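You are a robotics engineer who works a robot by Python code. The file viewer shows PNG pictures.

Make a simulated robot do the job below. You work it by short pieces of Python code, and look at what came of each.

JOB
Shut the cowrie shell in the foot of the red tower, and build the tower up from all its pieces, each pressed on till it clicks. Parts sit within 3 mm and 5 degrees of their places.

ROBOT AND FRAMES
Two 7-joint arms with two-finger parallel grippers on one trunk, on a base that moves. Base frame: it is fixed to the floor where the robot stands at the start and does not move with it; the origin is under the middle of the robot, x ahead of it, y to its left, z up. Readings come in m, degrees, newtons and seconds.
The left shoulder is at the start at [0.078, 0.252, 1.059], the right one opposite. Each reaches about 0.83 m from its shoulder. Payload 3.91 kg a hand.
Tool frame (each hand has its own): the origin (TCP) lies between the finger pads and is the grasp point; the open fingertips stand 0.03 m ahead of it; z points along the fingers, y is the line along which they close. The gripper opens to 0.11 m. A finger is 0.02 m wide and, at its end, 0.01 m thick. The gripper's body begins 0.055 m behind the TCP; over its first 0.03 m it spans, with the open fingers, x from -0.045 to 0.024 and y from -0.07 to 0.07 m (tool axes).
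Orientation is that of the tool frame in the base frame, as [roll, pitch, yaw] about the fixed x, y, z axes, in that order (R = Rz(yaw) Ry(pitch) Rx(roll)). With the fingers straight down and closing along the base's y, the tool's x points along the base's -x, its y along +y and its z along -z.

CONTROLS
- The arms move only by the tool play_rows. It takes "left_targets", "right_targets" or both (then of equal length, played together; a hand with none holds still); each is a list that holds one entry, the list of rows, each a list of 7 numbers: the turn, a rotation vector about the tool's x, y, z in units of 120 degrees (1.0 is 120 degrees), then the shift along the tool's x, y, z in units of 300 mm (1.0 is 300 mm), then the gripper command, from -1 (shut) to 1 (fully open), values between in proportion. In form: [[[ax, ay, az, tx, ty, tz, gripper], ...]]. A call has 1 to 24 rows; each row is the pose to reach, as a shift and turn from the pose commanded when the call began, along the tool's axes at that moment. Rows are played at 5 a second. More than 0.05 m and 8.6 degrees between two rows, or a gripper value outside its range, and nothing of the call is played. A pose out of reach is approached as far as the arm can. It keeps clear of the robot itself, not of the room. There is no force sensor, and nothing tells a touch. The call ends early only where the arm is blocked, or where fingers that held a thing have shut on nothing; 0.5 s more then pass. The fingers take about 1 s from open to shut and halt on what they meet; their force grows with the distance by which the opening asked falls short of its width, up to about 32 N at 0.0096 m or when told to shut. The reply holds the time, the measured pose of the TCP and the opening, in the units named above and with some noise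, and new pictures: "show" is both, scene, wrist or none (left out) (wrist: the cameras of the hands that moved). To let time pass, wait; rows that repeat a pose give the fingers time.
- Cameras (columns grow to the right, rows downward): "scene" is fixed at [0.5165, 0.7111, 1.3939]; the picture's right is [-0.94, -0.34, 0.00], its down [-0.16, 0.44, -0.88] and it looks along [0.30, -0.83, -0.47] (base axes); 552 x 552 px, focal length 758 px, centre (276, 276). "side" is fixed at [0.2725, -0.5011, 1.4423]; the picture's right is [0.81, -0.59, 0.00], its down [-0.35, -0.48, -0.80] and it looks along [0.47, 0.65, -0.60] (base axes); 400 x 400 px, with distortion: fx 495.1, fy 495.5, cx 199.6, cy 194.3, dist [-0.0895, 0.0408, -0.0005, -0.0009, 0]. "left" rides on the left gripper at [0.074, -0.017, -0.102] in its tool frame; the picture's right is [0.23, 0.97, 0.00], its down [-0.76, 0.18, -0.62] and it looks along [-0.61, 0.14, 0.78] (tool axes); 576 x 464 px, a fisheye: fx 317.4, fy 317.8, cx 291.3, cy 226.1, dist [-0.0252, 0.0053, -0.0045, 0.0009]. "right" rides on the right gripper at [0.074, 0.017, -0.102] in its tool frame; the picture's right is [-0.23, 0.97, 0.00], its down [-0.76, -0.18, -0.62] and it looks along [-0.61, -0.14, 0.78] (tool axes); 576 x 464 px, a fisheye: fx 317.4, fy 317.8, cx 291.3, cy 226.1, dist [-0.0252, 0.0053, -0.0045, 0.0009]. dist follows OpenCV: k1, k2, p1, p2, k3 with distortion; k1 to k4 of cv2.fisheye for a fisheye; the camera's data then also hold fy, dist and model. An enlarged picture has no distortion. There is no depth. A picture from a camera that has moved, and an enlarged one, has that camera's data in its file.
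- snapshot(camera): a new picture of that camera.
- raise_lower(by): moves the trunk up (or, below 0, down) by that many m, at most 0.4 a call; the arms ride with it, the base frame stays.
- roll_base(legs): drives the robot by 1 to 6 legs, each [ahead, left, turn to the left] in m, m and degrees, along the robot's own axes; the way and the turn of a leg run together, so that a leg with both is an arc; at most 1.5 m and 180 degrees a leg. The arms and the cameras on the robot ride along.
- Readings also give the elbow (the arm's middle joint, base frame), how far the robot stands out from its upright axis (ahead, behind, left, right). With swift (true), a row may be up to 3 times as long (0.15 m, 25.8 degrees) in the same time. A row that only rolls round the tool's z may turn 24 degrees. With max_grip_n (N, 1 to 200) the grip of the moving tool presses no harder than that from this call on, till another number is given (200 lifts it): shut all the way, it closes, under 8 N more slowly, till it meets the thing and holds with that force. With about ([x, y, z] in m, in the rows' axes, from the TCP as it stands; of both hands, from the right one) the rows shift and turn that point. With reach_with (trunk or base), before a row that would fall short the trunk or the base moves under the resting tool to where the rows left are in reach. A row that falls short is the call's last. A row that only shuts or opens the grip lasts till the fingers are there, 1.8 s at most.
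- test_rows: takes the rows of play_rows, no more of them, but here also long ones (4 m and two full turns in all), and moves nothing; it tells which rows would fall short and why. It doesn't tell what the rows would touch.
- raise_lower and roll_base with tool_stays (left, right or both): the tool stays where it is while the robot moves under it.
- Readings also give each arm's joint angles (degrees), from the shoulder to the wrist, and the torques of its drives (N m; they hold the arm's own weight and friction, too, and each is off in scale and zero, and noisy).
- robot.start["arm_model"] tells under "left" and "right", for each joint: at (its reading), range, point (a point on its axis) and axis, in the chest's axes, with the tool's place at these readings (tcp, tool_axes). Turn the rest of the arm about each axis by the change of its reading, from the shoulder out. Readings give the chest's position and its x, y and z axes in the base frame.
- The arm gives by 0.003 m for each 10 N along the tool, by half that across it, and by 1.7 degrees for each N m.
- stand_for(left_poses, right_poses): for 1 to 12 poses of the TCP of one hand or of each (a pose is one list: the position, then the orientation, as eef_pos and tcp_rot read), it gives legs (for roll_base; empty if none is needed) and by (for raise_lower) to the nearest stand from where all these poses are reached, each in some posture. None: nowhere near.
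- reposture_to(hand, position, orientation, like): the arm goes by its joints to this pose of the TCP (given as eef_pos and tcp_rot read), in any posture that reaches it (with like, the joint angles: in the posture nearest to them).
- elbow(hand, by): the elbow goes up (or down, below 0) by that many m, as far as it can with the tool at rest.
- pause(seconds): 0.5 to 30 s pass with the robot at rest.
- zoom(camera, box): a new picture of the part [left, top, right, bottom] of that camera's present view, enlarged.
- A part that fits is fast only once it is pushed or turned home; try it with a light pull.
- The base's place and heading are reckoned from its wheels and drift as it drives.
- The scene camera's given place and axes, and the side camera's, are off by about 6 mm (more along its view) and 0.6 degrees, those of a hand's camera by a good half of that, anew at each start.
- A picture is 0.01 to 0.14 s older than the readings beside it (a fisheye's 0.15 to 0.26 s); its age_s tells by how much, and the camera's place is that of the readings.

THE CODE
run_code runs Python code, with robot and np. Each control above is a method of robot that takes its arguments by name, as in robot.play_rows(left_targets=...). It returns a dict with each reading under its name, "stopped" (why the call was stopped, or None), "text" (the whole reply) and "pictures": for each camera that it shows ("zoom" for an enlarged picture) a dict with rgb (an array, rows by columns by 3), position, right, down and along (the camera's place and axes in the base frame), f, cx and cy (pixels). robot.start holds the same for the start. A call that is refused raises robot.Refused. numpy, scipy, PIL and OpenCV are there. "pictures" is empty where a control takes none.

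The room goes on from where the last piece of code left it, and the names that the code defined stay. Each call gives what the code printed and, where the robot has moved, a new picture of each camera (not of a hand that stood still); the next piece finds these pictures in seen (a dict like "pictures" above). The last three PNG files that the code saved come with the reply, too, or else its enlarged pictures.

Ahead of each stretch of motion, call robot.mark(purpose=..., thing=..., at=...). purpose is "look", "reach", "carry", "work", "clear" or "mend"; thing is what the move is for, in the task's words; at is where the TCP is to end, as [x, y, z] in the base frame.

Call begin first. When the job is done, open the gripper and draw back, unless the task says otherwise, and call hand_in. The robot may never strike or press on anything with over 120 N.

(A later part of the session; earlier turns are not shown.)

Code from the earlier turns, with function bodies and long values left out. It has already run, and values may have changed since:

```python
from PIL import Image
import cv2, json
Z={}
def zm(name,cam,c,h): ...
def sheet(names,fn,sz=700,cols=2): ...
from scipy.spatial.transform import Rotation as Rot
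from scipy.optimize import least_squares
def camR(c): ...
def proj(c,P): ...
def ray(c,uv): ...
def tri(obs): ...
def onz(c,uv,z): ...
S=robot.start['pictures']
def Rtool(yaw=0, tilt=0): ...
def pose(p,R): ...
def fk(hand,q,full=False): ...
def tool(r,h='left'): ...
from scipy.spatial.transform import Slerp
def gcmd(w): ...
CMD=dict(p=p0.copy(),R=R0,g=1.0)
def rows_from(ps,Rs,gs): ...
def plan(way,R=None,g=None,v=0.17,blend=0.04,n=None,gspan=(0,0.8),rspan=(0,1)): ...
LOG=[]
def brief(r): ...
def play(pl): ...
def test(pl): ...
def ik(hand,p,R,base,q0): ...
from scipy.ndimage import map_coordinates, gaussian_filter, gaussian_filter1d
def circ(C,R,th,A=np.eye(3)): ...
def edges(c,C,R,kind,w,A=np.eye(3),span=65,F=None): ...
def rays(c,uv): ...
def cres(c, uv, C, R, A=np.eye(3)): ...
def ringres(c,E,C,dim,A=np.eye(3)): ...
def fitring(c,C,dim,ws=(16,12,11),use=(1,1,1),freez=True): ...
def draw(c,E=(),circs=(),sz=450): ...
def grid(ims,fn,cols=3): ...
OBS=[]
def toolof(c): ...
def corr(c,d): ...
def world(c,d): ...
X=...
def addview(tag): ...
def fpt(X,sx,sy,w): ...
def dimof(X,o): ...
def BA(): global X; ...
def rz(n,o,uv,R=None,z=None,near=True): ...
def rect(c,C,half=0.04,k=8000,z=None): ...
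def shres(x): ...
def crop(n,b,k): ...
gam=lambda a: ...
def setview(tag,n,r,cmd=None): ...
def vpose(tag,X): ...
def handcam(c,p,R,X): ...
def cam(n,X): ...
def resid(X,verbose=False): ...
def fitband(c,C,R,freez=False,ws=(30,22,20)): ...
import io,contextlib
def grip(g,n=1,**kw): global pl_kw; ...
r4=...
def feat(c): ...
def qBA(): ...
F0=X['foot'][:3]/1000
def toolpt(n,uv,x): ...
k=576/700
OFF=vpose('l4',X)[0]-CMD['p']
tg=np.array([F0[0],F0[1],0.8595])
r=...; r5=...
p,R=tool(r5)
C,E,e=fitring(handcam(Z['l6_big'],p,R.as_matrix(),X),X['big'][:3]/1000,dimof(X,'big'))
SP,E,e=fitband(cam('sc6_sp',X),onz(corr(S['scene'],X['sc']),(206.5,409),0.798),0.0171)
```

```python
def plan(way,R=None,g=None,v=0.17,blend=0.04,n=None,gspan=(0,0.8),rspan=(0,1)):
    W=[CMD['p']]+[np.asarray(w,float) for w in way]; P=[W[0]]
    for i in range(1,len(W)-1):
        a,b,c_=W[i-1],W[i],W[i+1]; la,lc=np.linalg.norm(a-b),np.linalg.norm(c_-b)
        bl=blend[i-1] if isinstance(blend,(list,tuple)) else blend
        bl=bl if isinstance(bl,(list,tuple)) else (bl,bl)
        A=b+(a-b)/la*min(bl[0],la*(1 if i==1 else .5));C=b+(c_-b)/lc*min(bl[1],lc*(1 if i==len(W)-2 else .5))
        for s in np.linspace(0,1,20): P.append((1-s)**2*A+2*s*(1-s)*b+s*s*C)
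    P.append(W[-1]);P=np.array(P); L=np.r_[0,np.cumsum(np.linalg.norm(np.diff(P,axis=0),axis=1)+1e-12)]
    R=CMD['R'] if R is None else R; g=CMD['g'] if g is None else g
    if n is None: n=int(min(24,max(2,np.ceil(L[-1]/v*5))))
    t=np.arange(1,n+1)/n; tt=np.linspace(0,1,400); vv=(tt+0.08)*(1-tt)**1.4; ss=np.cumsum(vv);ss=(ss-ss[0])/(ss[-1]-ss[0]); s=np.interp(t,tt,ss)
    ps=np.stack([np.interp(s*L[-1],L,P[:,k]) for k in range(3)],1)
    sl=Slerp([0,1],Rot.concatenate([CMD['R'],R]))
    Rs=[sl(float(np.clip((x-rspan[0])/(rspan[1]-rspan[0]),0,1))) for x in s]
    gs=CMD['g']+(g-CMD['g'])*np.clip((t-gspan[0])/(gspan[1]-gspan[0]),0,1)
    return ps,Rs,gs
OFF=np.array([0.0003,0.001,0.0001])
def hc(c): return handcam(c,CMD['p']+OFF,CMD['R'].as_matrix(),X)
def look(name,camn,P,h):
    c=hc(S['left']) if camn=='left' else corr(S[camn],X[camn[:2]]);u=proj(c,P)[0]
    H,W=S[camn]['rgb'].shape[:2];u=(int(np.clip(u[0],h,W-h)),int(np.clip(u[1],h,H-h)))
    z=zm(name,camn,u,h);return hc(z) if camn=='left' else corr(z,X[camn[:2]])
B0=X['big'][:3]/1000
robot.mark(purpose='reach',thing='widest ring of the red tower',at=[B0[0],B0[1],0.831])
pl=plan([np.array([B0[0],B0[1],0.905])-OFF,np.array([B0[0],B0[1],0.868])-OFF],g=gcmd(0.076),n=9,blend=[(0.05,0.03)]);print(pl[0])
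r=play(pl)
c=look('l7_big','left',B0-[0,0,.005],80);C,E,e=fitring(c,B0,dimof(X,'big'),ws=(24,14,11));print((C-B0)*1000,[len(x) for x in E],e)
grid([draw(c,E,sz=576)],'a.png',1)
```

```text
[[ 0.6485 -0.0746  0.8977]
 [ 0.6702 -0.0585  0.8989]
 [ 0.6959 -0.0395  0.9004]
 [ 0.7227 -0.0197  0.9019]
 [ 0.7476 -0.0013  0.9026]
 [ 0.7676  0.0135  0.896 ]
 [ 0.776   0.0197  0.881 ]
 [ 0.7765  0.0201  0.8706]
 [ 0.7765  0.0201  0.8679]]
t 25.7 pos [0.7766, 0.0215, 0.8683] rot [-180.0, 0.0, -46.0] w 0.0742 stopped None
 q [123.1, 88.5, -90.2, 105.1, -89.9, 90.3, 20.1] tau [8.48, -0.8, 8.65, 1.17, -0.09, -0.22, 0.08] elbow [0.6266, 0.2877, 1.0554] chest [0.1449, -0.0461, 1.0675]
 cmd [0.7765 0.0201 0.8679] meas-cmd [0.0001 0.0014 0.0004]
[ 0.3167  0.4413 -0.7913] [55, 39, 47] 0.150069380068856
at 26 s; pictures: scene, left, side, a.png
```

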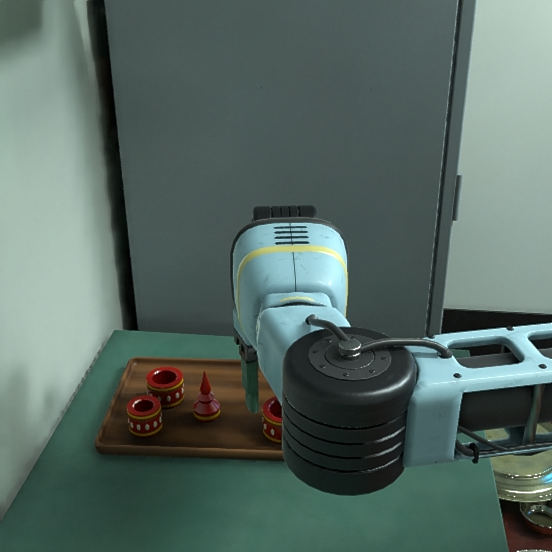

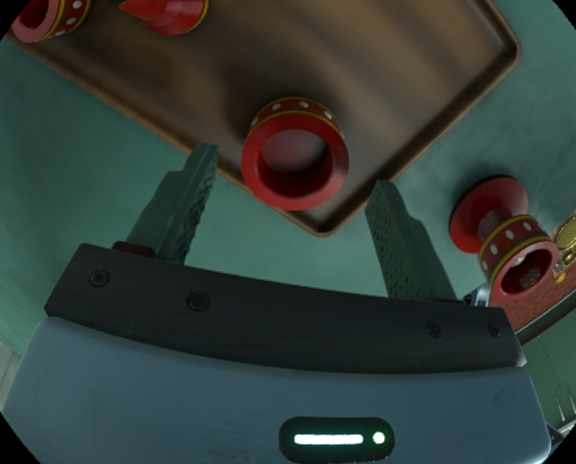

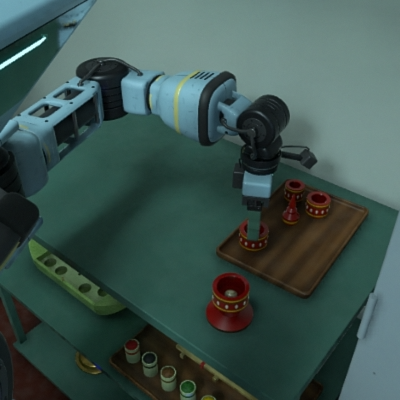

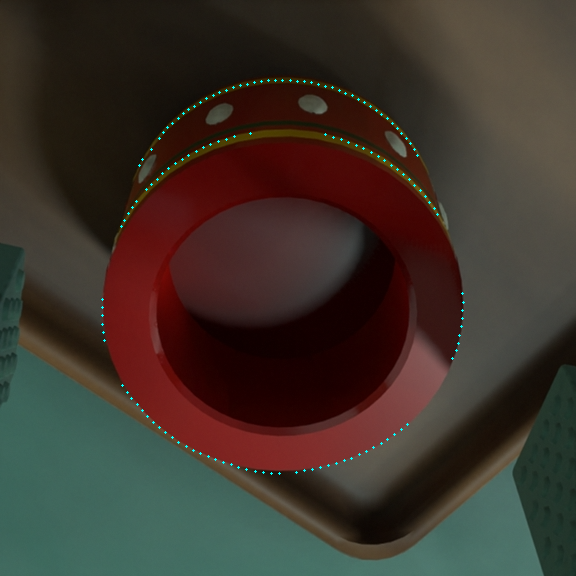

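```python
def feat(c):
    im=gaussian_filter(c['rgb'].astype(float),(0.8,0.8,0));s=im.sum(2)+10
    return np.clip((im[...,1]-im[...,2])/s-0.16,0,0.07)/0.07*(im[...,0]>im[...,1]*0.85), (im[...,0]-im[...,1])/150
tg=np.array([C[0],C[1],0.831])
robot.mark(purpose='reach',thing='widest ring of the red tower',at=tg.tolist())
r=play(plan([tg-OFF],n=4))
r=grip(-1,max_grip_n=200)
if 0.05<r['left_grip_width']<0.058:
    p=CMD['p']
    c=look('l8_big','left',B0-[0,0,.005],100);Cg,E,e=fitring(c,C,dimof(X,'big'),ws=(24,14,11));print('in hand',(Cg-CMD['p']-OFF)*1000,[len(x) for x in E],e)
    robot.mark(purpose='carry',thing='widest ring of the red tower',at=[F0[0],F0[1],0.887])
    pl=plan([[p[0],p[1],0.925],[F0[0],F0[1],0.925]-OFF,[F0[0],F0[1],0.902]-OFF],n=13,blend=[(0.07,0.06),(0.04,0.018)]);print(pl[0])
    r=play(pl)
    c=look('l9','left',F0+[0,0,.025],120);cs=look('si9','side',F0+[0,0,.005],36)
    sheet(['l9','si9'],'a.png',700,2)
```

```text
t 26.8 pos [0.7771, 0.0218, 0.8318] rot [-180.0, 0.0, -46.0] w 0.0742 stopped None
 q [119.0, 88.1, -92.3, 104.7, -91.6, 84.3, 20.2] tau [8.7, 1.22, 8.9, 1.44, -0.09, -0.21, 0.02] elbow [0.6281, 0.2898, 1.0495] chest [0.1449, -0.0461, 1.0675]
 cmd [0.7768 0.0205 0.8309] meas-cmd [0.0003 0.0013 0.0009]
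t 27.9 pos [0.7772, 0.022, 0.8319] rot [-180.0, 0.0, -46.0] w 0.0541 stopped None
 q [119.0, 88.2, -92.3, 104.7, -91.6, 84.3, 20.2] tau [8.52, 0.66, 8.62, 1.35, -0.1, -0.15, 0.09] elbow [0.6281, 0.2898, 1.0495] chest [0.1449, -0.0461, 1.0675]
 cmd [0.7768 0.0205 0.8309] meas-cmd [0.0004 0.0015 0.001 ]
in hand [-0.2702  0.1873 -5.3324] [60, 28, 50] 0.14908669748809
[[ 0.7768  0.0205  0.8454]
 [ 0.7764  0.0202  0.8665]
 [ 0.7721  0.017   0.8919]
 [ 0.7584  0.0069  0.9147]
 [ 0.7357 -0.0099  0.9245]
 [ 0.7117 -0.0277  0.925 ]
 [ 0.6891 -0.0444  0.9249]
 [ 0.6688 -0.0595  0.9249]
 [ 0.6517 -0.0721  0.9237]
 [ 0.6393 -0.0813  0.9184]
 [ 0.6343 -0.085   0.9093]
 [ 0.6341 -0.0851  0.9034]
 [ 0.6341 -0.0851  0.9019]]
t 30.9 pos [0.6347, -0.0839, 0.9033] rot [-180.0, 0.0, -46.0] w 0.0541 stopped None
 q [125.4, 75.2, -86.1, 125.9, -85.5, 95.0, 54.4] tau [10.02, -0.55, 8.01, 0.88, -0.14, -0.24, 0.11] elbow [0.6618, 0.2213, 1.061] chest [0.1449, -0.0461, 1.0673]
 cmd [ 0.6341 -0.0851  0.9019] meas-cmd [0.0006 0.0012 0.0014]
at 31 s; pictures: scene, left, side, a.png
```

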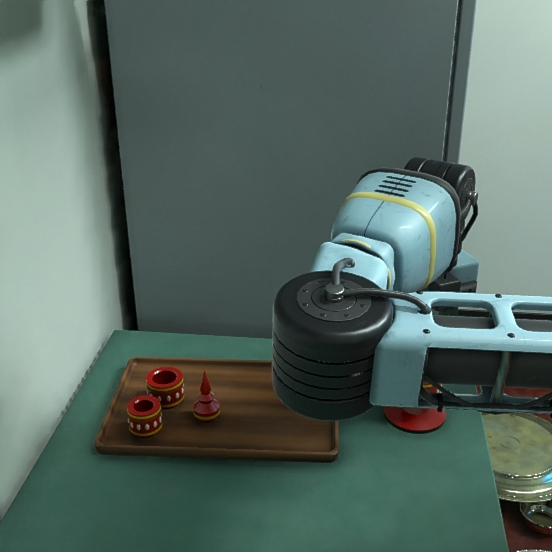

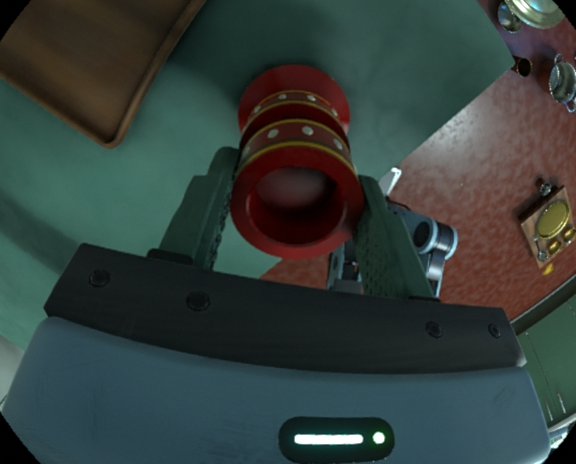

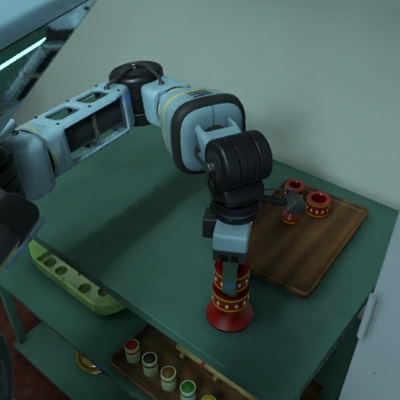

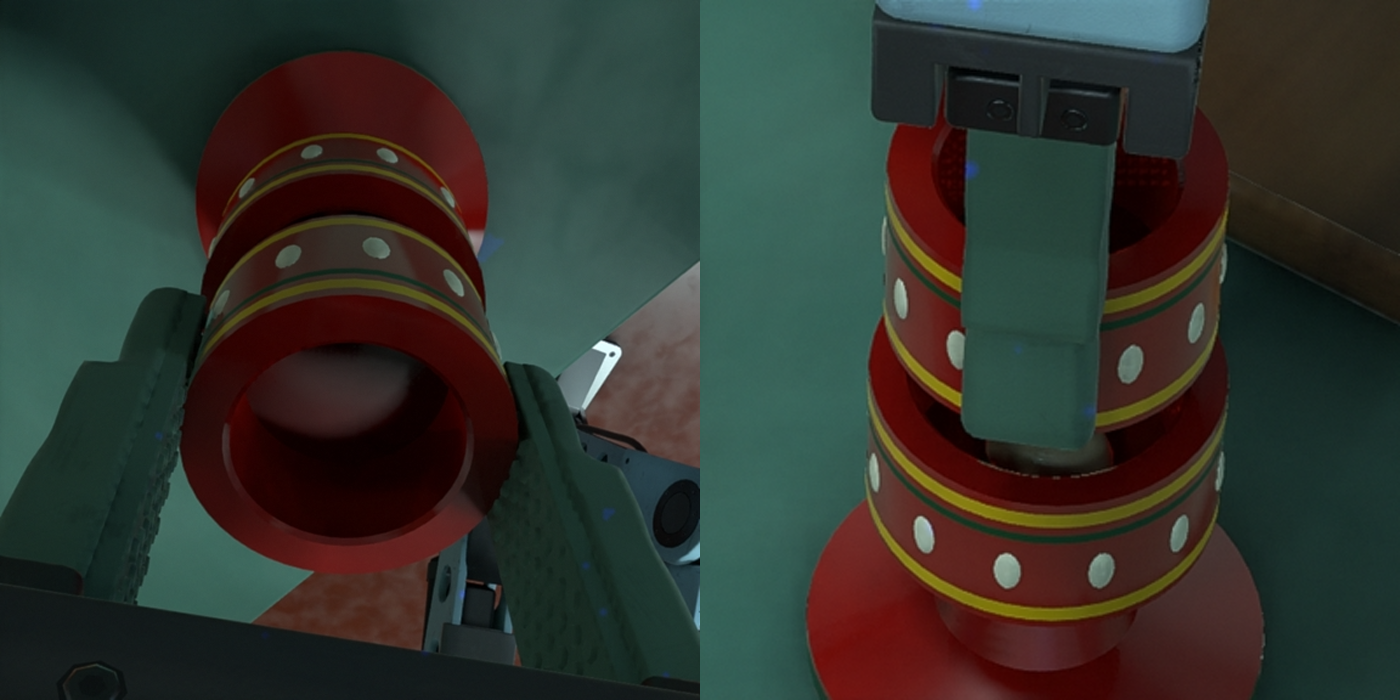

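```python
def fitp(c,C,circles,sz=1.0,wmm=(5,3.5,3.0),span=72):
    # circles: (kind, radius, depth below C); sz = prior sigma on z in mm
    C=np.array(C,float);F=feat(c);z0=C[2];k=c['f']/((C-c['position'])@c['along'])/1000
    for w in wmm:
        E=[edges(c,C-[0,0,d],R,kd,w*k*(1 if kd=='band' else .6),F=F,span=span) for kd,R,d in circles]
        f=lambda x:np.concatenate([cres(c,e,x-[0,0,d],R)*1000 for e,(kd,R,d) in zip(E,circles)])
        def g(x):
            e=f(x)/0.08;return np.r_[np.sign(e)*np.sqrt(np.log1p(e*e)),(x[2]-z0)*1000/sz]
        C=least_squares(lambda x:np.r_[f(x),(x[2]-z0)*1000/sz],C,loss='soft_l1',f_scale=0.1,x_scale=1e-3).x
        C=least_squares(g,C,x_scale=1e-3).x
    return C,E,np.median(np.abs(f(C)))
def circs(o,rim=False):
    R,a,b=dimof(X,o);return [('band',R+.0002,a),('band',R+.0002,b)]+([('rim',R,0)] if rim else [])
def align(c,cs,up,Cu,lo,Cl,fn='a.png'):
    A=[];b=[];ims=[];res=[]
    for cc,sz in ((c,1.0),(cs,0.02)):
        U,Eu,eu=fitp(cc,Cu,up if cc is c else [x for x in up if x[0]=='band'],sz);L,El,el=fitp(cc,Cl,lo,sz)
        d=(Cl-cc['position'])[:2];d/=np.linalg.norm(d);n=np.array([-d[1],d[0]]);A.append(n);b.append(n@(U-L)[:2])
        print('upper',(U*1000).round(2),'lower',(L*1000).round(2),'diff',((U-L)*1000).round(2),[len(e) for e in Eu+El],round(eu,3),round(el,3))
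        ims.append(draw(cc,Eu+El,sz=600));res.append((U,L))
    d=np.linalg.solve(A,b);print('offset from both cameras, mm',d*1000);grid(ims,fn,2);return d,res
d,res=align(c,cs,circs('big',True),CMD['p']+OFF-[0,0,.0053],circs('foot'),F0)
```

```text
upper [634.16 -83.93 896.6 ] lower [634.66 -83.39 848.14] diff [-0.5  -0.53 48.45] [41, 35, 58, 32, 39] 0.031 0.021
upper [633.92 -84.43 896.7 ] lower [634.58 -83.95 849.03] diff [-0.65 -0.48 47.67] [32, 28, 45, 47] 0.036 0.021
offset from both cameras, mm [-0.6302 -0.4551]
at 31 s; pictures: a.png
```

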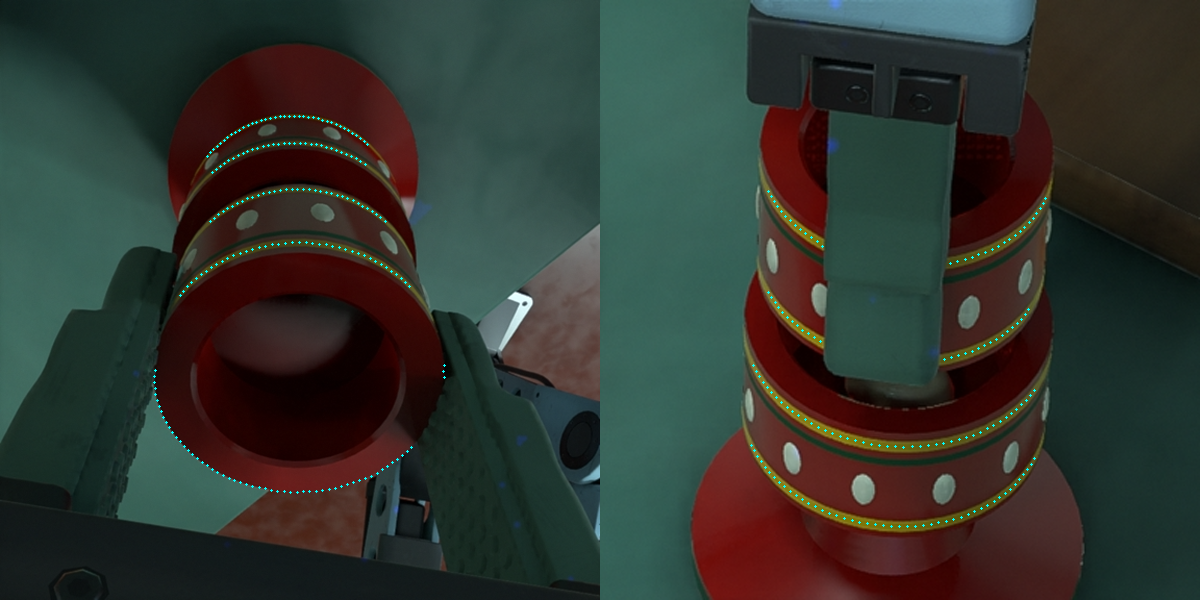

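```python
def force(r,r0):
    q=np.array(r['left_joint angles']);t,_,pts,axs=fk('left',q,True);Rc=np.array(r['chest axes']).T
    J=np.cross(axs,t-pts)@Rc.T;dt=np.array(r['left_joint torques'])-np.array(r0['left_joint torques'])
    return np.linalg.lstsq(J,dt,rcond=None)[0]
rh=r;p=CMD['p'].copy();seat=p+[-d[0],-d[1],-0.015]
robot.mark(purpose='work',thing='widest ring of the red tower',at=(seat+OFF).tolist())
r=play(plan([seat+[0,0,0.011],seat-[0,0,0.0065]],n=8,blend=0.002));print('force',force(r,rh))
c=look('l10','left',F0+[0,0,.02],120);cs=look('si10','side',F0+[0,0,-.005],36)
d,res=align(c,cs,circs('big',True),F0+[0,0,.0335],circs('foot'),F0)
```

```text
t 32.6 pos [0.6345, -0.0837, 0.8868] rot [-179.8, -0.1, -46.0] w 0.0536 stopped None
 q [123.4, 75.5, -86.7, 125.9, -87.5, 93.2, 54.1] tau [5.45, -1.72, 3.61, 0.89, -0.09, -0.54, 0.07] elbow [0.6601, 0.2227, 1.0595] chest [0.1439, -0.0469, 1.0667]
 cmd [ 0.6348 -0.0846  0.8804] meas-cmd [-0.0003  0.0009  0.0064]
force [ -0.2445  -3.1806 -15.6199]
upper [634.83 -83.47 875.16] lower [632.23 -81.15 846.22] diff [ 2.61 -2.32 28.94] [41, 50, 58, 47, 14] 0.039 0.159
upper [634.22 -84.01 882.53] lower [634.42 -83.79 849.03] diff [-0.2  -0.23 33.5 ] [30, 32, 45, 47] 0.035 0.027
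offset from both cameras, mm [-0.4317 -0.4938]
at 33 s; pictures: scene, left, side, a.png
```

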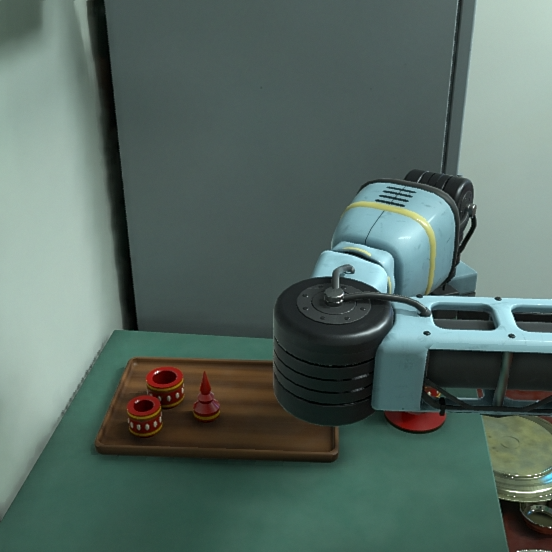

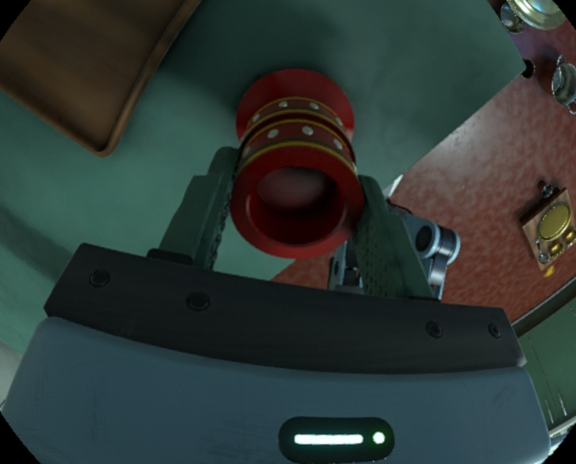

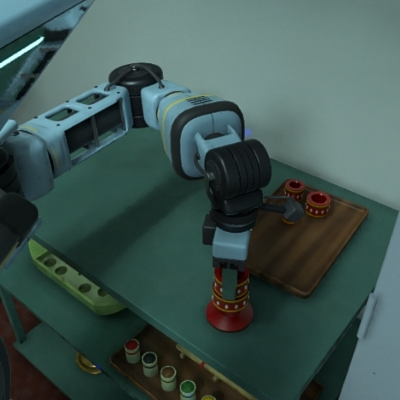

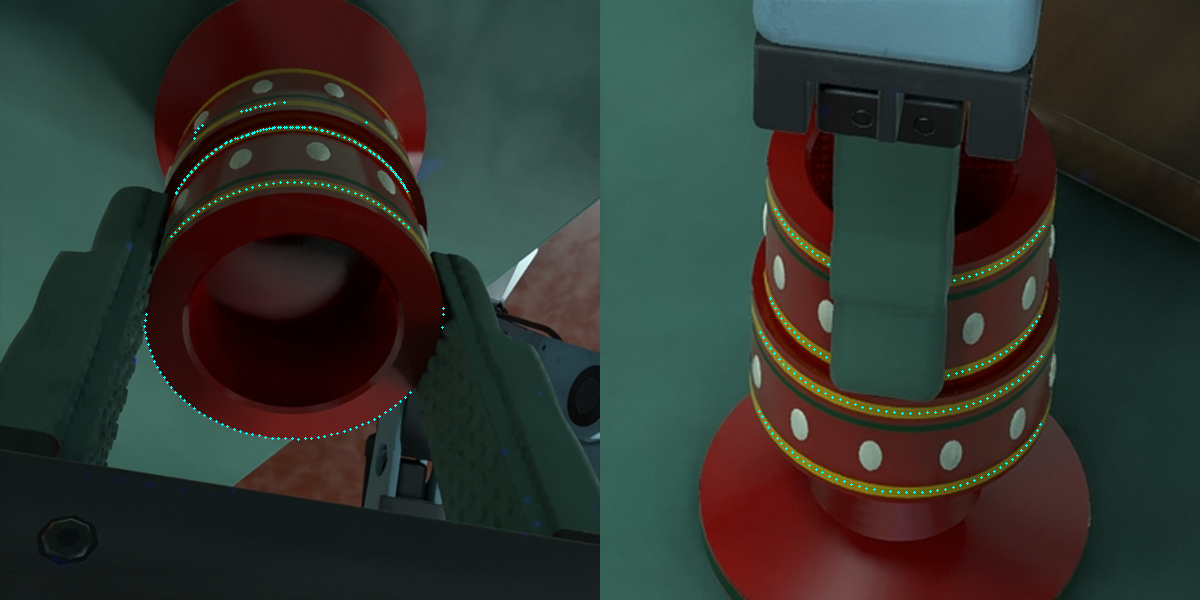

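```python
def stackfit(c,items,C,sz=0.02,verbose=True):
    # items: list of (circles, height of top above C); coaxial fit
    Es=[fitp(c,C+[0,0,h],ci,sz,wmm=(3,2.8))[1] for ci,h in items]
    def f(x):
        hs=np.r_[0,x[3:]]
        return np.concatenate([cres(c,e,x[:3]+[0,0,h-d],R)*1000 for E,(ci,_),h in zip(Es,items,hs) for e,(kd,R,d) in zip(E,ci)]+[[(x[2]-C[2])*1000/sz]])
    s=least_squares(f,np.r_[C,[h for _,h in items[1:]]],loss='soft_l1',f_scale=0.05,x_scale=1e-3)
    if verbose: print('axis',(s.x[:3]*1000).round(2),'steps',np.diff(np.r_[0,s.x[3:]]*1000).round(2),'n',[len(e) for E in Es for e in E],'err',np.median(np.abs(s.fun)).round(3))
    return s.x,[e for E in Es for e in E]
it=[(circs('foot'),0),(circs('big'),0.033)]
stackfit(cs,it,F0)
c=handcam(Z['l10'],CMD['p']+OFF+[0,0,.0069],CMD['R'].as_matrix(),X);stackfit(c,it,F0,1)
look('si10b','side',F0+[0.003,-0.025,0],12)
Image.fromarray(gam(cv2.resize(Z['si10b']['rgb'],None,fx=2,fy=2,interpolation=cv2.INTER_CUBIC))).save('a.png')
print([rz('sc_big','big',(276,v),R=0.0275) for v in (298,447.5)])
```

```text
axis [634.42 -83.79 849.03] steps [33.16] n [45, 47, 30, 32] err 0.03
axis [634.9  -83.44 849.01] steps [33.12] n [4, 44, 41, 50] err 0.026
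[np.float64(825.5482578028739), np.float64(792.5394050311767)]
at 33 s; pictures: a.png
```

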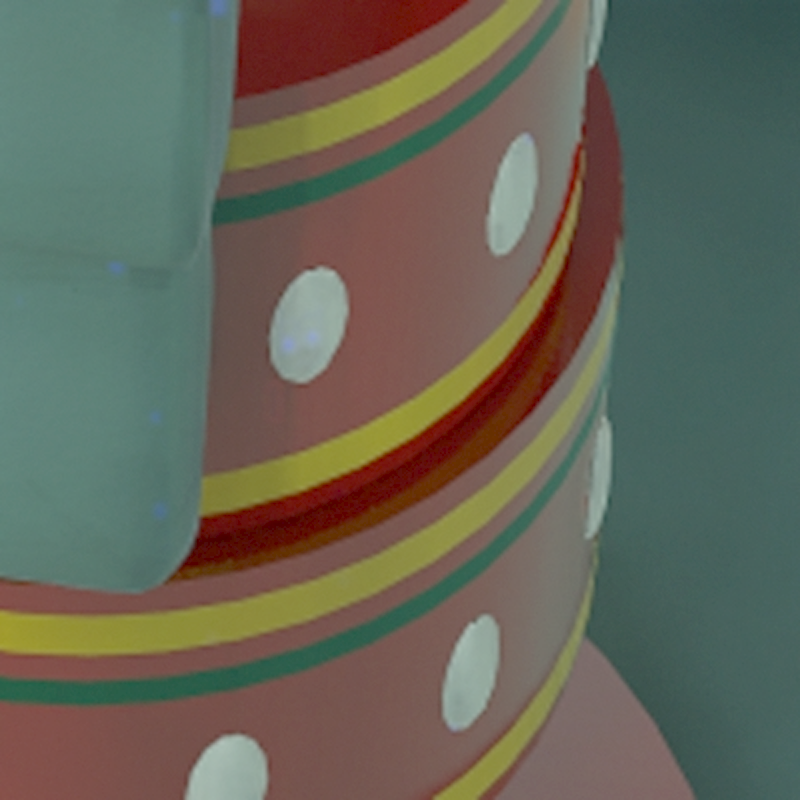

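```python
seat=seat+[0,0,0.0003]
robot.mark(purpose='work',thing='widest ring of the red tower',at=(seat+OFF+[0,0,.004]).tolist())
r=play(plan([seat+[0,0,0.004]],n=4));print('force',force(r,rh))
cs=look('si11','side',F0+[0,0,-.015],38)
def heights(cs,items,axis,lift):
    out=[];EE=[]
    for ci,h in items:
        C0=np.array(axis[:3])+[0,0,h];E=fitp(cs,C0+[0,0,lift],ci,0.02,wmm=(3.2,2.8))[1];EE+=E
        s=least_squares(lambda x:np.concatenate([cres(cs,e,C0+[0,0,x[0]-d],R)*1000 for e,(kd,R,d) in zip(E,ci)]),[lift],loss='soft_l1',f_scale=.05,x_scale=1e-3)
        out.append((round(s.x[0]*1000,2),[len(e) for e in E],round(np.median(np.abs(s.fun)),3)))
    print('rise mm',out);return EE
E=heights(cs,[(circs('foot'),0),(circs('big'),0.03315)],[.63442,-.08379,.84903],0.003)
grid([draw(cs,E,sz=700)],'a.png',1)
```

```text
t 33.7 pos [0.6349, -0.0831, 0.8914] rot [-179.9, 0.0, -46.0] w 0.0536 stopped None
 q [123.6, 75.5, -86.2, 126.1, -87.0, 93.8, 54.2] tau [11.01, -0.14, 8.25, 0.36, -0.04, -0.07, 0.1] elbow [0.6616, 0.2254, 1.0608] chest [0.1448, -0.0473, 1.0673]
 cmd [ 0.6348 -0.0846  0.8912] meas-cmd [0.0001 0.0015 0.0002]
force [1.1359 0.8527 2.0918]
rise mm [(np.float64(3.1), [44, 46], np.float64(0.063)), (np.float64(3.18), [29, 31], np.float64(0.064))]
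at 34 s; pictures: scene, left, side, a.png
```

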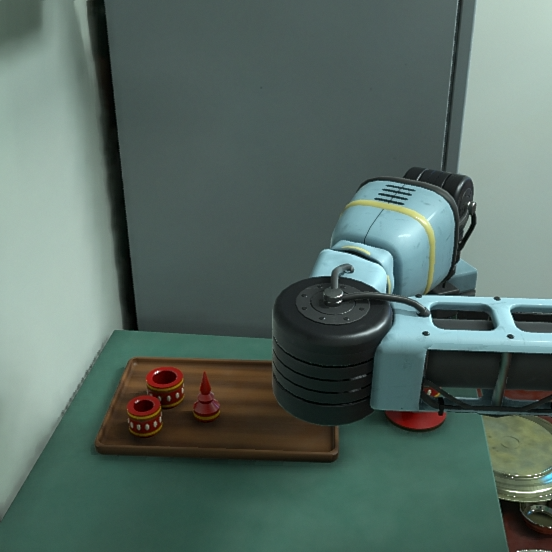

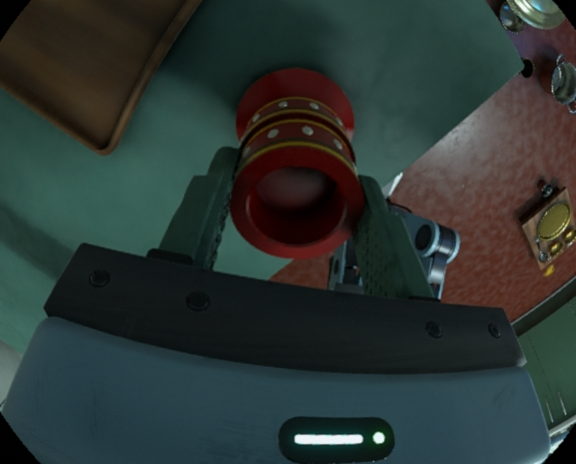

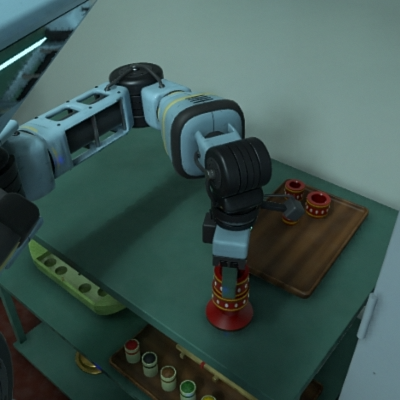

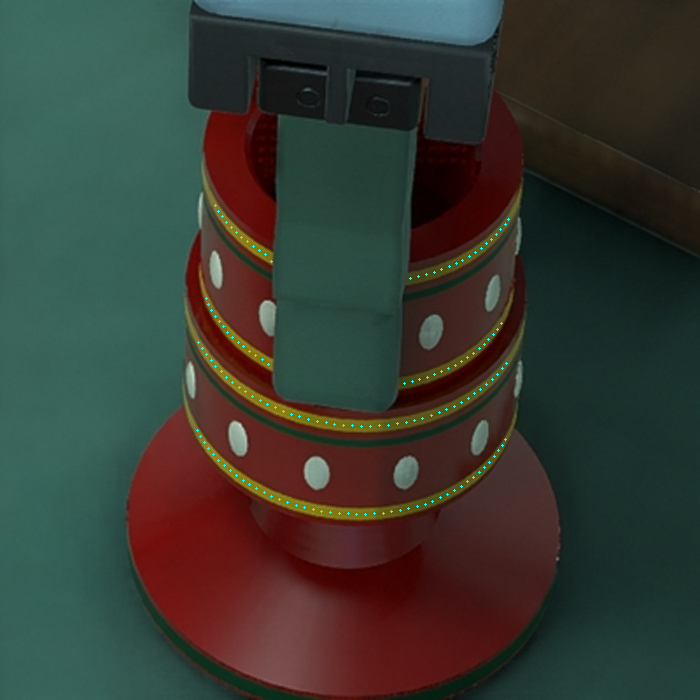

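```python
def setdown_release(thing,seat,w):
    robot.mark(purpose='carry',thing=thing,at=(seat+OFF).tolist())
    r=play(plan([seat-[0,0,0.0003]],n=2))
    robot.mark(purpose='clear',thing=thing,at=(seat+OFF).tolist())
    return grip(gcmd(w))
cs=look('si11m','side',X['med'][:3]/1000+[-.01,.02,-.01],32)
for o in ('med','small'):
    C,E,e=fitp(cs,X[o][:3]/1000,circs(o,True),0.02);print(o,C*1000-X[o][:3],[len(x) for x in E],e)
r=setdown_release('widest ring of the red tower',seat,0.069)
M0=X['med'][:3]/1000;p=CMD['p'].copy()
if r['left_grip_width']>0.065:
    robot.mark(purpose='reach',thing='middle ring of the red tower',at=[M0[0],M0[1],0.831])
    pl=plan([[p[0],p[1],0.948],np.array([M0[0],M0[1],0.92])-OFF,np.array([M0[0],M0[1],0.868])-OFF],n=15,blend=[(0.032,0.04),(0.05,0.04)]);print(pl[0])
    r=play(pl)
    c=look('l12','left',M0-[0,0,.005],80);C,E,e=fitp(c,M0,circs('med',True));print((C-M0)*1000,[len(x) for x in E],e)
    cs=look('si12','side',F0+[0,0,-.005],40);ax,E2=stackfit(cs,[(circs('foot'),0),(circs('big',True),0.033)],F0)
    grid([draw(c,E,sz=576),draw(cs,E2,sz=576)],'a.png',2)
```

```text
med [-0.0329 -0.1382  0.0016] [17, 50, 70] 0.02541841115016961
small [0.2114 0.2415 0.0041] [25, 22, 70] 0.05817261593239677
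t 34.3 pos [0.6355, -0.084, 0.8883] rot [-179.9, 0.0, -46.0] w 0.0536 stopped None
 q [123.2, 75.5, -86.3, 126.1, -87.4, 93.3, 54.2] tau [8.71, -1.01, 7.68, 0.64, -0.13, -0.18, 0.04] elbow [0.6587, 0.2218, 1.0587] chest [0.1447, -0.0473, 1.0673]
 cmd [ 0.6348 -0.0846  0.8869] meas-cmd [0.0007 0.0006 0.0014]
t 34.9 pos [0.6353, -0.0848, 0.8868] rot [-179.8, 0.0, -46.0] w 0.0687 stopped None
 q [123.1, 75.5, -86.4, 126.1, -87.6, 93.2, 54.2] tau [9.31, 0.05, 8.0, 1.31, -0.11, -0.21, 0.05] elbow [0.6587, 0.2218, 1.0587] chest [0.1447, -0.0473, 1.0673]
 cmd [ 0.6348 -0.0846  0.8869] meas-cmd [ 0.0005 -0.0002 -0.0001]
[[ 0.6348 -0.0846  0.9061]
 [ 0.6387 -0.0834  0.9329]
 [ 0.6672 -0.0744  0.9449]
 [ 0.7035 -0.063   0.9418]
 [ 0.7422 -0.0509  0.9384]
 [ 0.7817 -0.0385  0.9348]
 [ 0.8206 -0.0263  0.9313]
 [ 0.8574 -0.0147  0.928 ]
 [ 0.8909 -0.0042  0.925 ]
 [ 0.9199  0.0049  0.9203]
 [ 0.9401  0.0113  0.9069]
 [ 0.9474  0.0136  0.8893]
 [ 0.9482  0.0138  0.8764]
 [ 0.9482  0.0138  0.8695]
 [ 0.9482  0.0138  0.8679]]
t 38.3 pos [0.9478, 0.0154, 0.8677] rot [-179.9, 0.0, -46.0] w 0.0687 stopped None
 q [121.5, 64.5, -87.4, 48.9, -91.4, 90.9, -12.1] tau [14.29, 0.1, 6.13, 1.25, -0.05, -0.21, 0.03] elbow [0.6763, 0.1615, 1.0554] chest [0.1447, -0.0473, 1.0676]
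 cmd [0.9482 0.0138 0.8679] meas-cmd [-0.0004  0.0016 -0.0002]
[ 0.6981  0.1859 -1.058 ] [44, 44, 69] 0.04236594071402922
axis [634.76 -83.82 849.03] steps [33.16] n [43, 45, 44, 49, 70] err 0.029
at 38 s; pictures: scene, left, side, a.png
```

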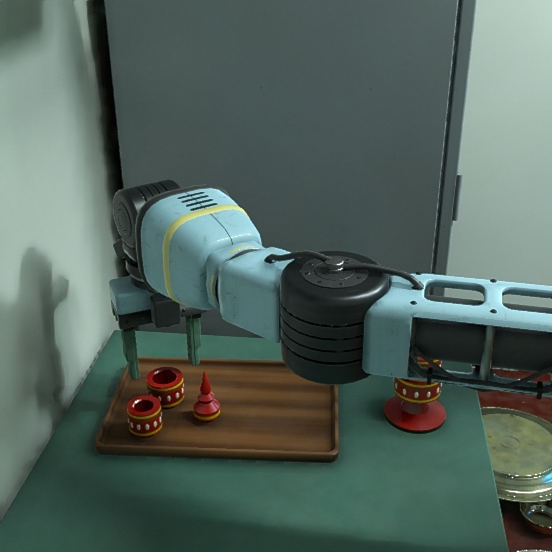

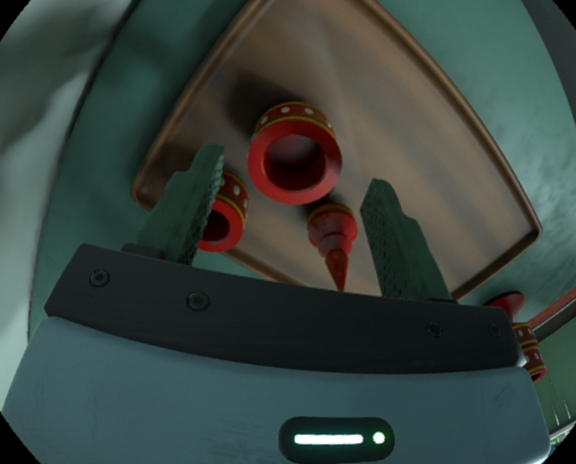

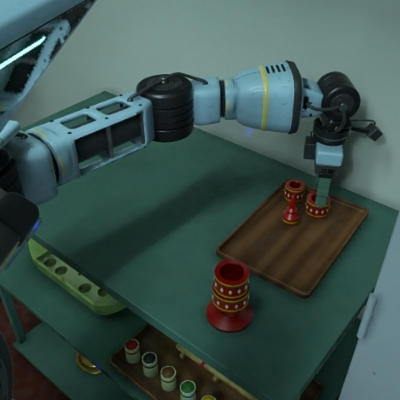

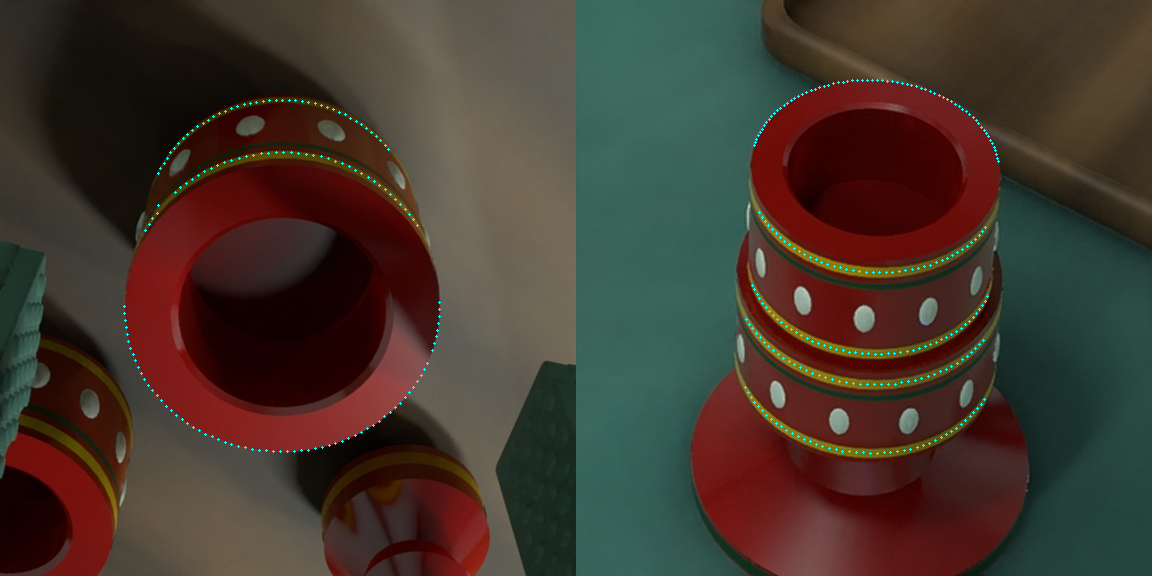

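```python
T0=ax[:3].copy();seat1=seat.copy()
tg=np.array([C[0],C[1],0.8308])
robot.mark(purpose='reach',thing='middle ring of the red tower',at=tg.tolist())
r=play(plan([tg-OFF],n=4))
r=grip(-1)
if 0.043<r['left_grip_width']<0.051:
    p=CMD['p'].copy();seat=seat1+[0.0003,0,0.0332]
    robot.mark(purpose='carry',thing='middle ring of the red tower',at=(seat+OFF).tolist())
    pl=plan([[p[0],p[1],0.935],seat+[0,0,0.04],seat+[0,0,0.015]],n=17,blend=[(0.055,0.06),(0.04,0.02)]);print(pl[0])
    r=play(pl)
    c=look('l13','left',T0+[0,0,.055],115);cs=look('si13','side',T0+[0,0,.035],38)
    d,res=align(c,cs,circs('med',True),CMD['p']+OFF-[0,0,.0053],circs('big'),T0+[0,0,.03316])
```

```text
t 39.5 pos [0.9498, 0.0142, 0.8316] rot [-179.9, 0.0, -46.0] w 0.0687 stopped None
 q [116.9, 64.1, -87.4, 48.0, -90.2, 86.4, -12.6] tau [13.9, 0.99, 6.26, 0.46, -0.04, -0.26, 0.11] elbow [0.6766, 0.1571, 1.0378] chest [0.1446, -0.0472, 1.0676]
 cmd [0.9489 0.014  0.8307] meas-cmd [0.0009 0.0002 0.0009]
t 40.6 pos [0.9499, 0.0141, 0.8314] rot [-179.9, 0.0, -46.0] w 0.0468 stopped None
 q [116.9, 64.0, -87.4, 48.0, -90.2, 86.4, -12.6] tau [14.91, 1.43, 6.22, 0.82, -0.12, -0.19, 0.05] elbow [0.6766, 0.1571, 1.0378] chest [0.1447, -0.0473, 1.0676]
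 cmd [0.9489 0.014  0.8307] meas-cmd [0.001  0.0001 0.0007]
[[ 0.9489  0.014   0.8478]
 [ 0.9489  0.014   0.8718]
 [ 0.9464  0.0132  0.901 ]
 [ 0.9284  0.0076  0.9278]
 [ 0.8959 -0.0026  0.9392]
 [ 0.86   -0.0139  0.9422]
 [ 0.8239 -0.0253  0.9451]
 [ 0.7884 -0.0364  0.948 ]
 [ 0.7547 -0.047   0.9507]
 [ 0.7235 -0.0568  0.9532]
 [ 0.6957 -0.0656  0.9555]
 [ 0.6718 -0.0731  0.9574]
 [ 0.6524 -0.0792  0.9569]
 [ 0.6391 -0.0833  0.951 ]
 [ 0.6351 -0.0846  0.9419]
 [ 0.6351 -0.0846  0.9367]
 [ 0.6351 -0.0846  0.9354]]
t 44.5 pos [0.6355, -0.0847, 0.9365] rot [-179.9, 0.0, -46.0] w 0.0468 stopped None
 q [129.5, 74.6, -84.2, 124.6, -81.4, 99.2, 54.4] tau [10.44, -1.14, 8.28, 0.27, -0.17, -0.2, 0.1] elbow [0.6629, 0.2183, 1.0737] chest [0.1447, -0.0473, 1.0674]
 cmd [ 0.6351 -0.0846  0.9354] meas-cmd [ 0.0004 -0.0001  0.0011]
upper [634.96 -83.36 929.83] lower [634.79 -83.16 881.84] diff [ 0.17 -0.2  47.99] [43, 38, 55, 19, 48] 0.041 0.028
upper [635.05 -83.87 930.2 ] lower [634.78 -83.79 882.19] diff [ 0.27 -0.08 48.01] [30, 29, 44, 48] 0.042 0.032
offset from both cameras, mm [ 0.1669 -0.1967]
at 44 s; pictures: scene, left, side, a.png
```

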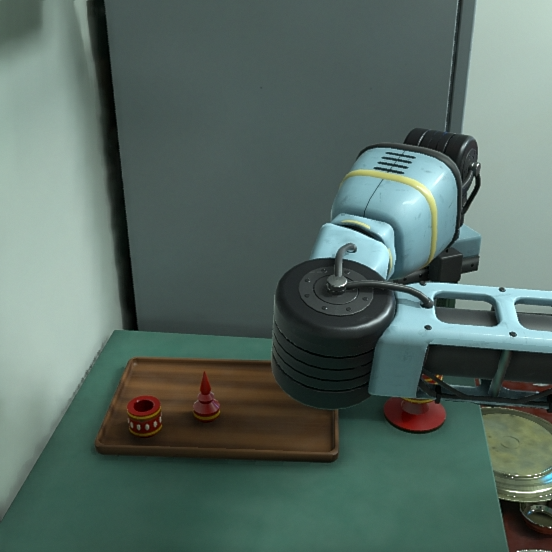

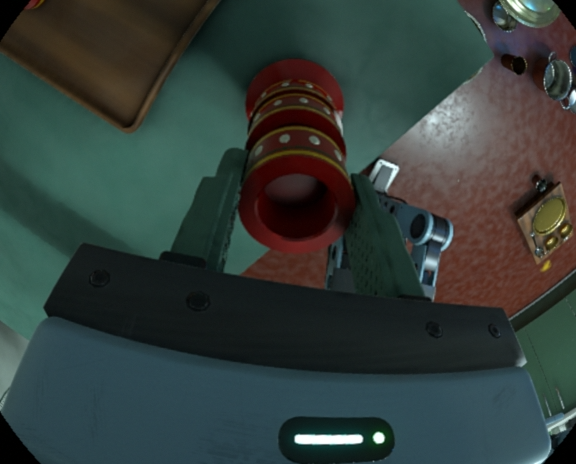

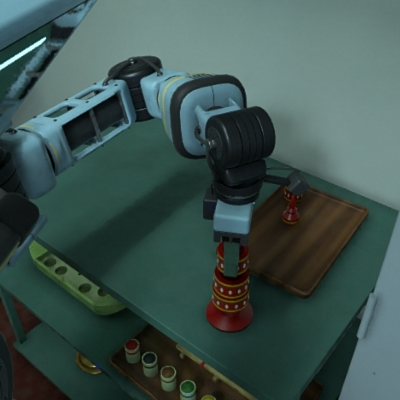

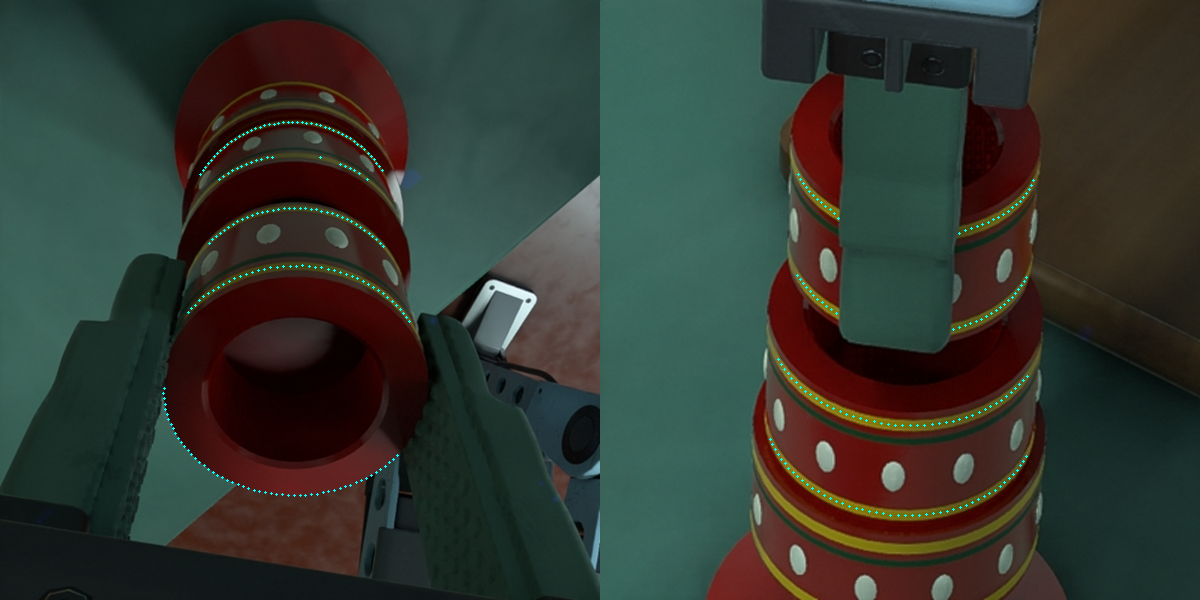

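```python
rh=r;p=CMD['p'].copy();seat=p+[-d[0],-d[1],-0.0149]
robot.mark(purpose='work',thing='middle ring of the red tower',at=(seat+OFF).tolist())
r=play(plan([seat+[0,0,0.011],seat-[0,0,0.007]],n=7,blend=0.002));print('force',force(r,rh))
cs=look('si14','side',T0+[0,0,.012],40)
it=[(circs('foot'),0),(circs('big'),0.03316),(circs('med'),0.0664)]
ax,E=stackfit(cs,it,T0);ims=[draw(cs,E,sz=600)]
if abs(ax[4]-ax[3]-0.0331)<0.0005:
    r=play(plan([seat+[0,0,0.004]],n=4));print('force',force(r,rh))
    cs=look('si15','side',T0+[0,0,.012],40)
    E=heights(cs,[(it[0][0],0),(it[1][0],ax[3]),(it[2][0],ax[4])],ax,0.003);ims.append(draw(cs,E,sz=600))
grid(ims,'a.png',2)
```

```text
t 46.0 pos [0.6348, -0.0842, 0.9224] rot [-179.8, -0.3, -46.0] w 0.0468 stopped None
 q [127.4, 75.1, -84.8, 125.4, -83.5, 97.2, 54.3] tau [4.56, -1.19, 2.92, 1.39, 0.31, -0.17, 0.05] elbow [0.6606, 0.2205, 1.0675] chest [0.1437, -0.0463, 1.0666]
 cmd [ 0.6349 -0.0844  0.9135] meas-cmd [-0.0001  0.0002  0.0089]
force [ -2.067    0.6449 -17.2821]
axis [634.49 -83.73 849.03] steps [33.17 33.07] n [44, 46, 36, 49, 28, 32] err 0.039
t 47.3 pos [0.6352, -0.0841, 0.9237] rot [-179.9, 0.0, -46.0] w 0.0468 stopped None
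 q [127.7, 74.9, -84.3, 125.2, -82.9, 97.9, 54.4] tau [11.17, -0.91, 8.61, 0.39, -0.04, -0.11, 0.03] elbow [0.6593, 0.2193, 1.0691] chest [0.1445, -0.0466, 1.0658]
 cmd [ 0.6349 -0.0844  0.9245] meas-cmd [ 0.0003  0.0003 -0.0008]
force [-0.4739  1.0595  2.2105]
rise mm [(np.float64(2.79), [44, 46], np.float64(0.044)), (np.float64(2.85), [32, 48], np.float64(0.027)), (np.float64(2.86), [28, 32], np.float64(0.047))]
at 47 s; pictures: scene, left, side, a.png
```

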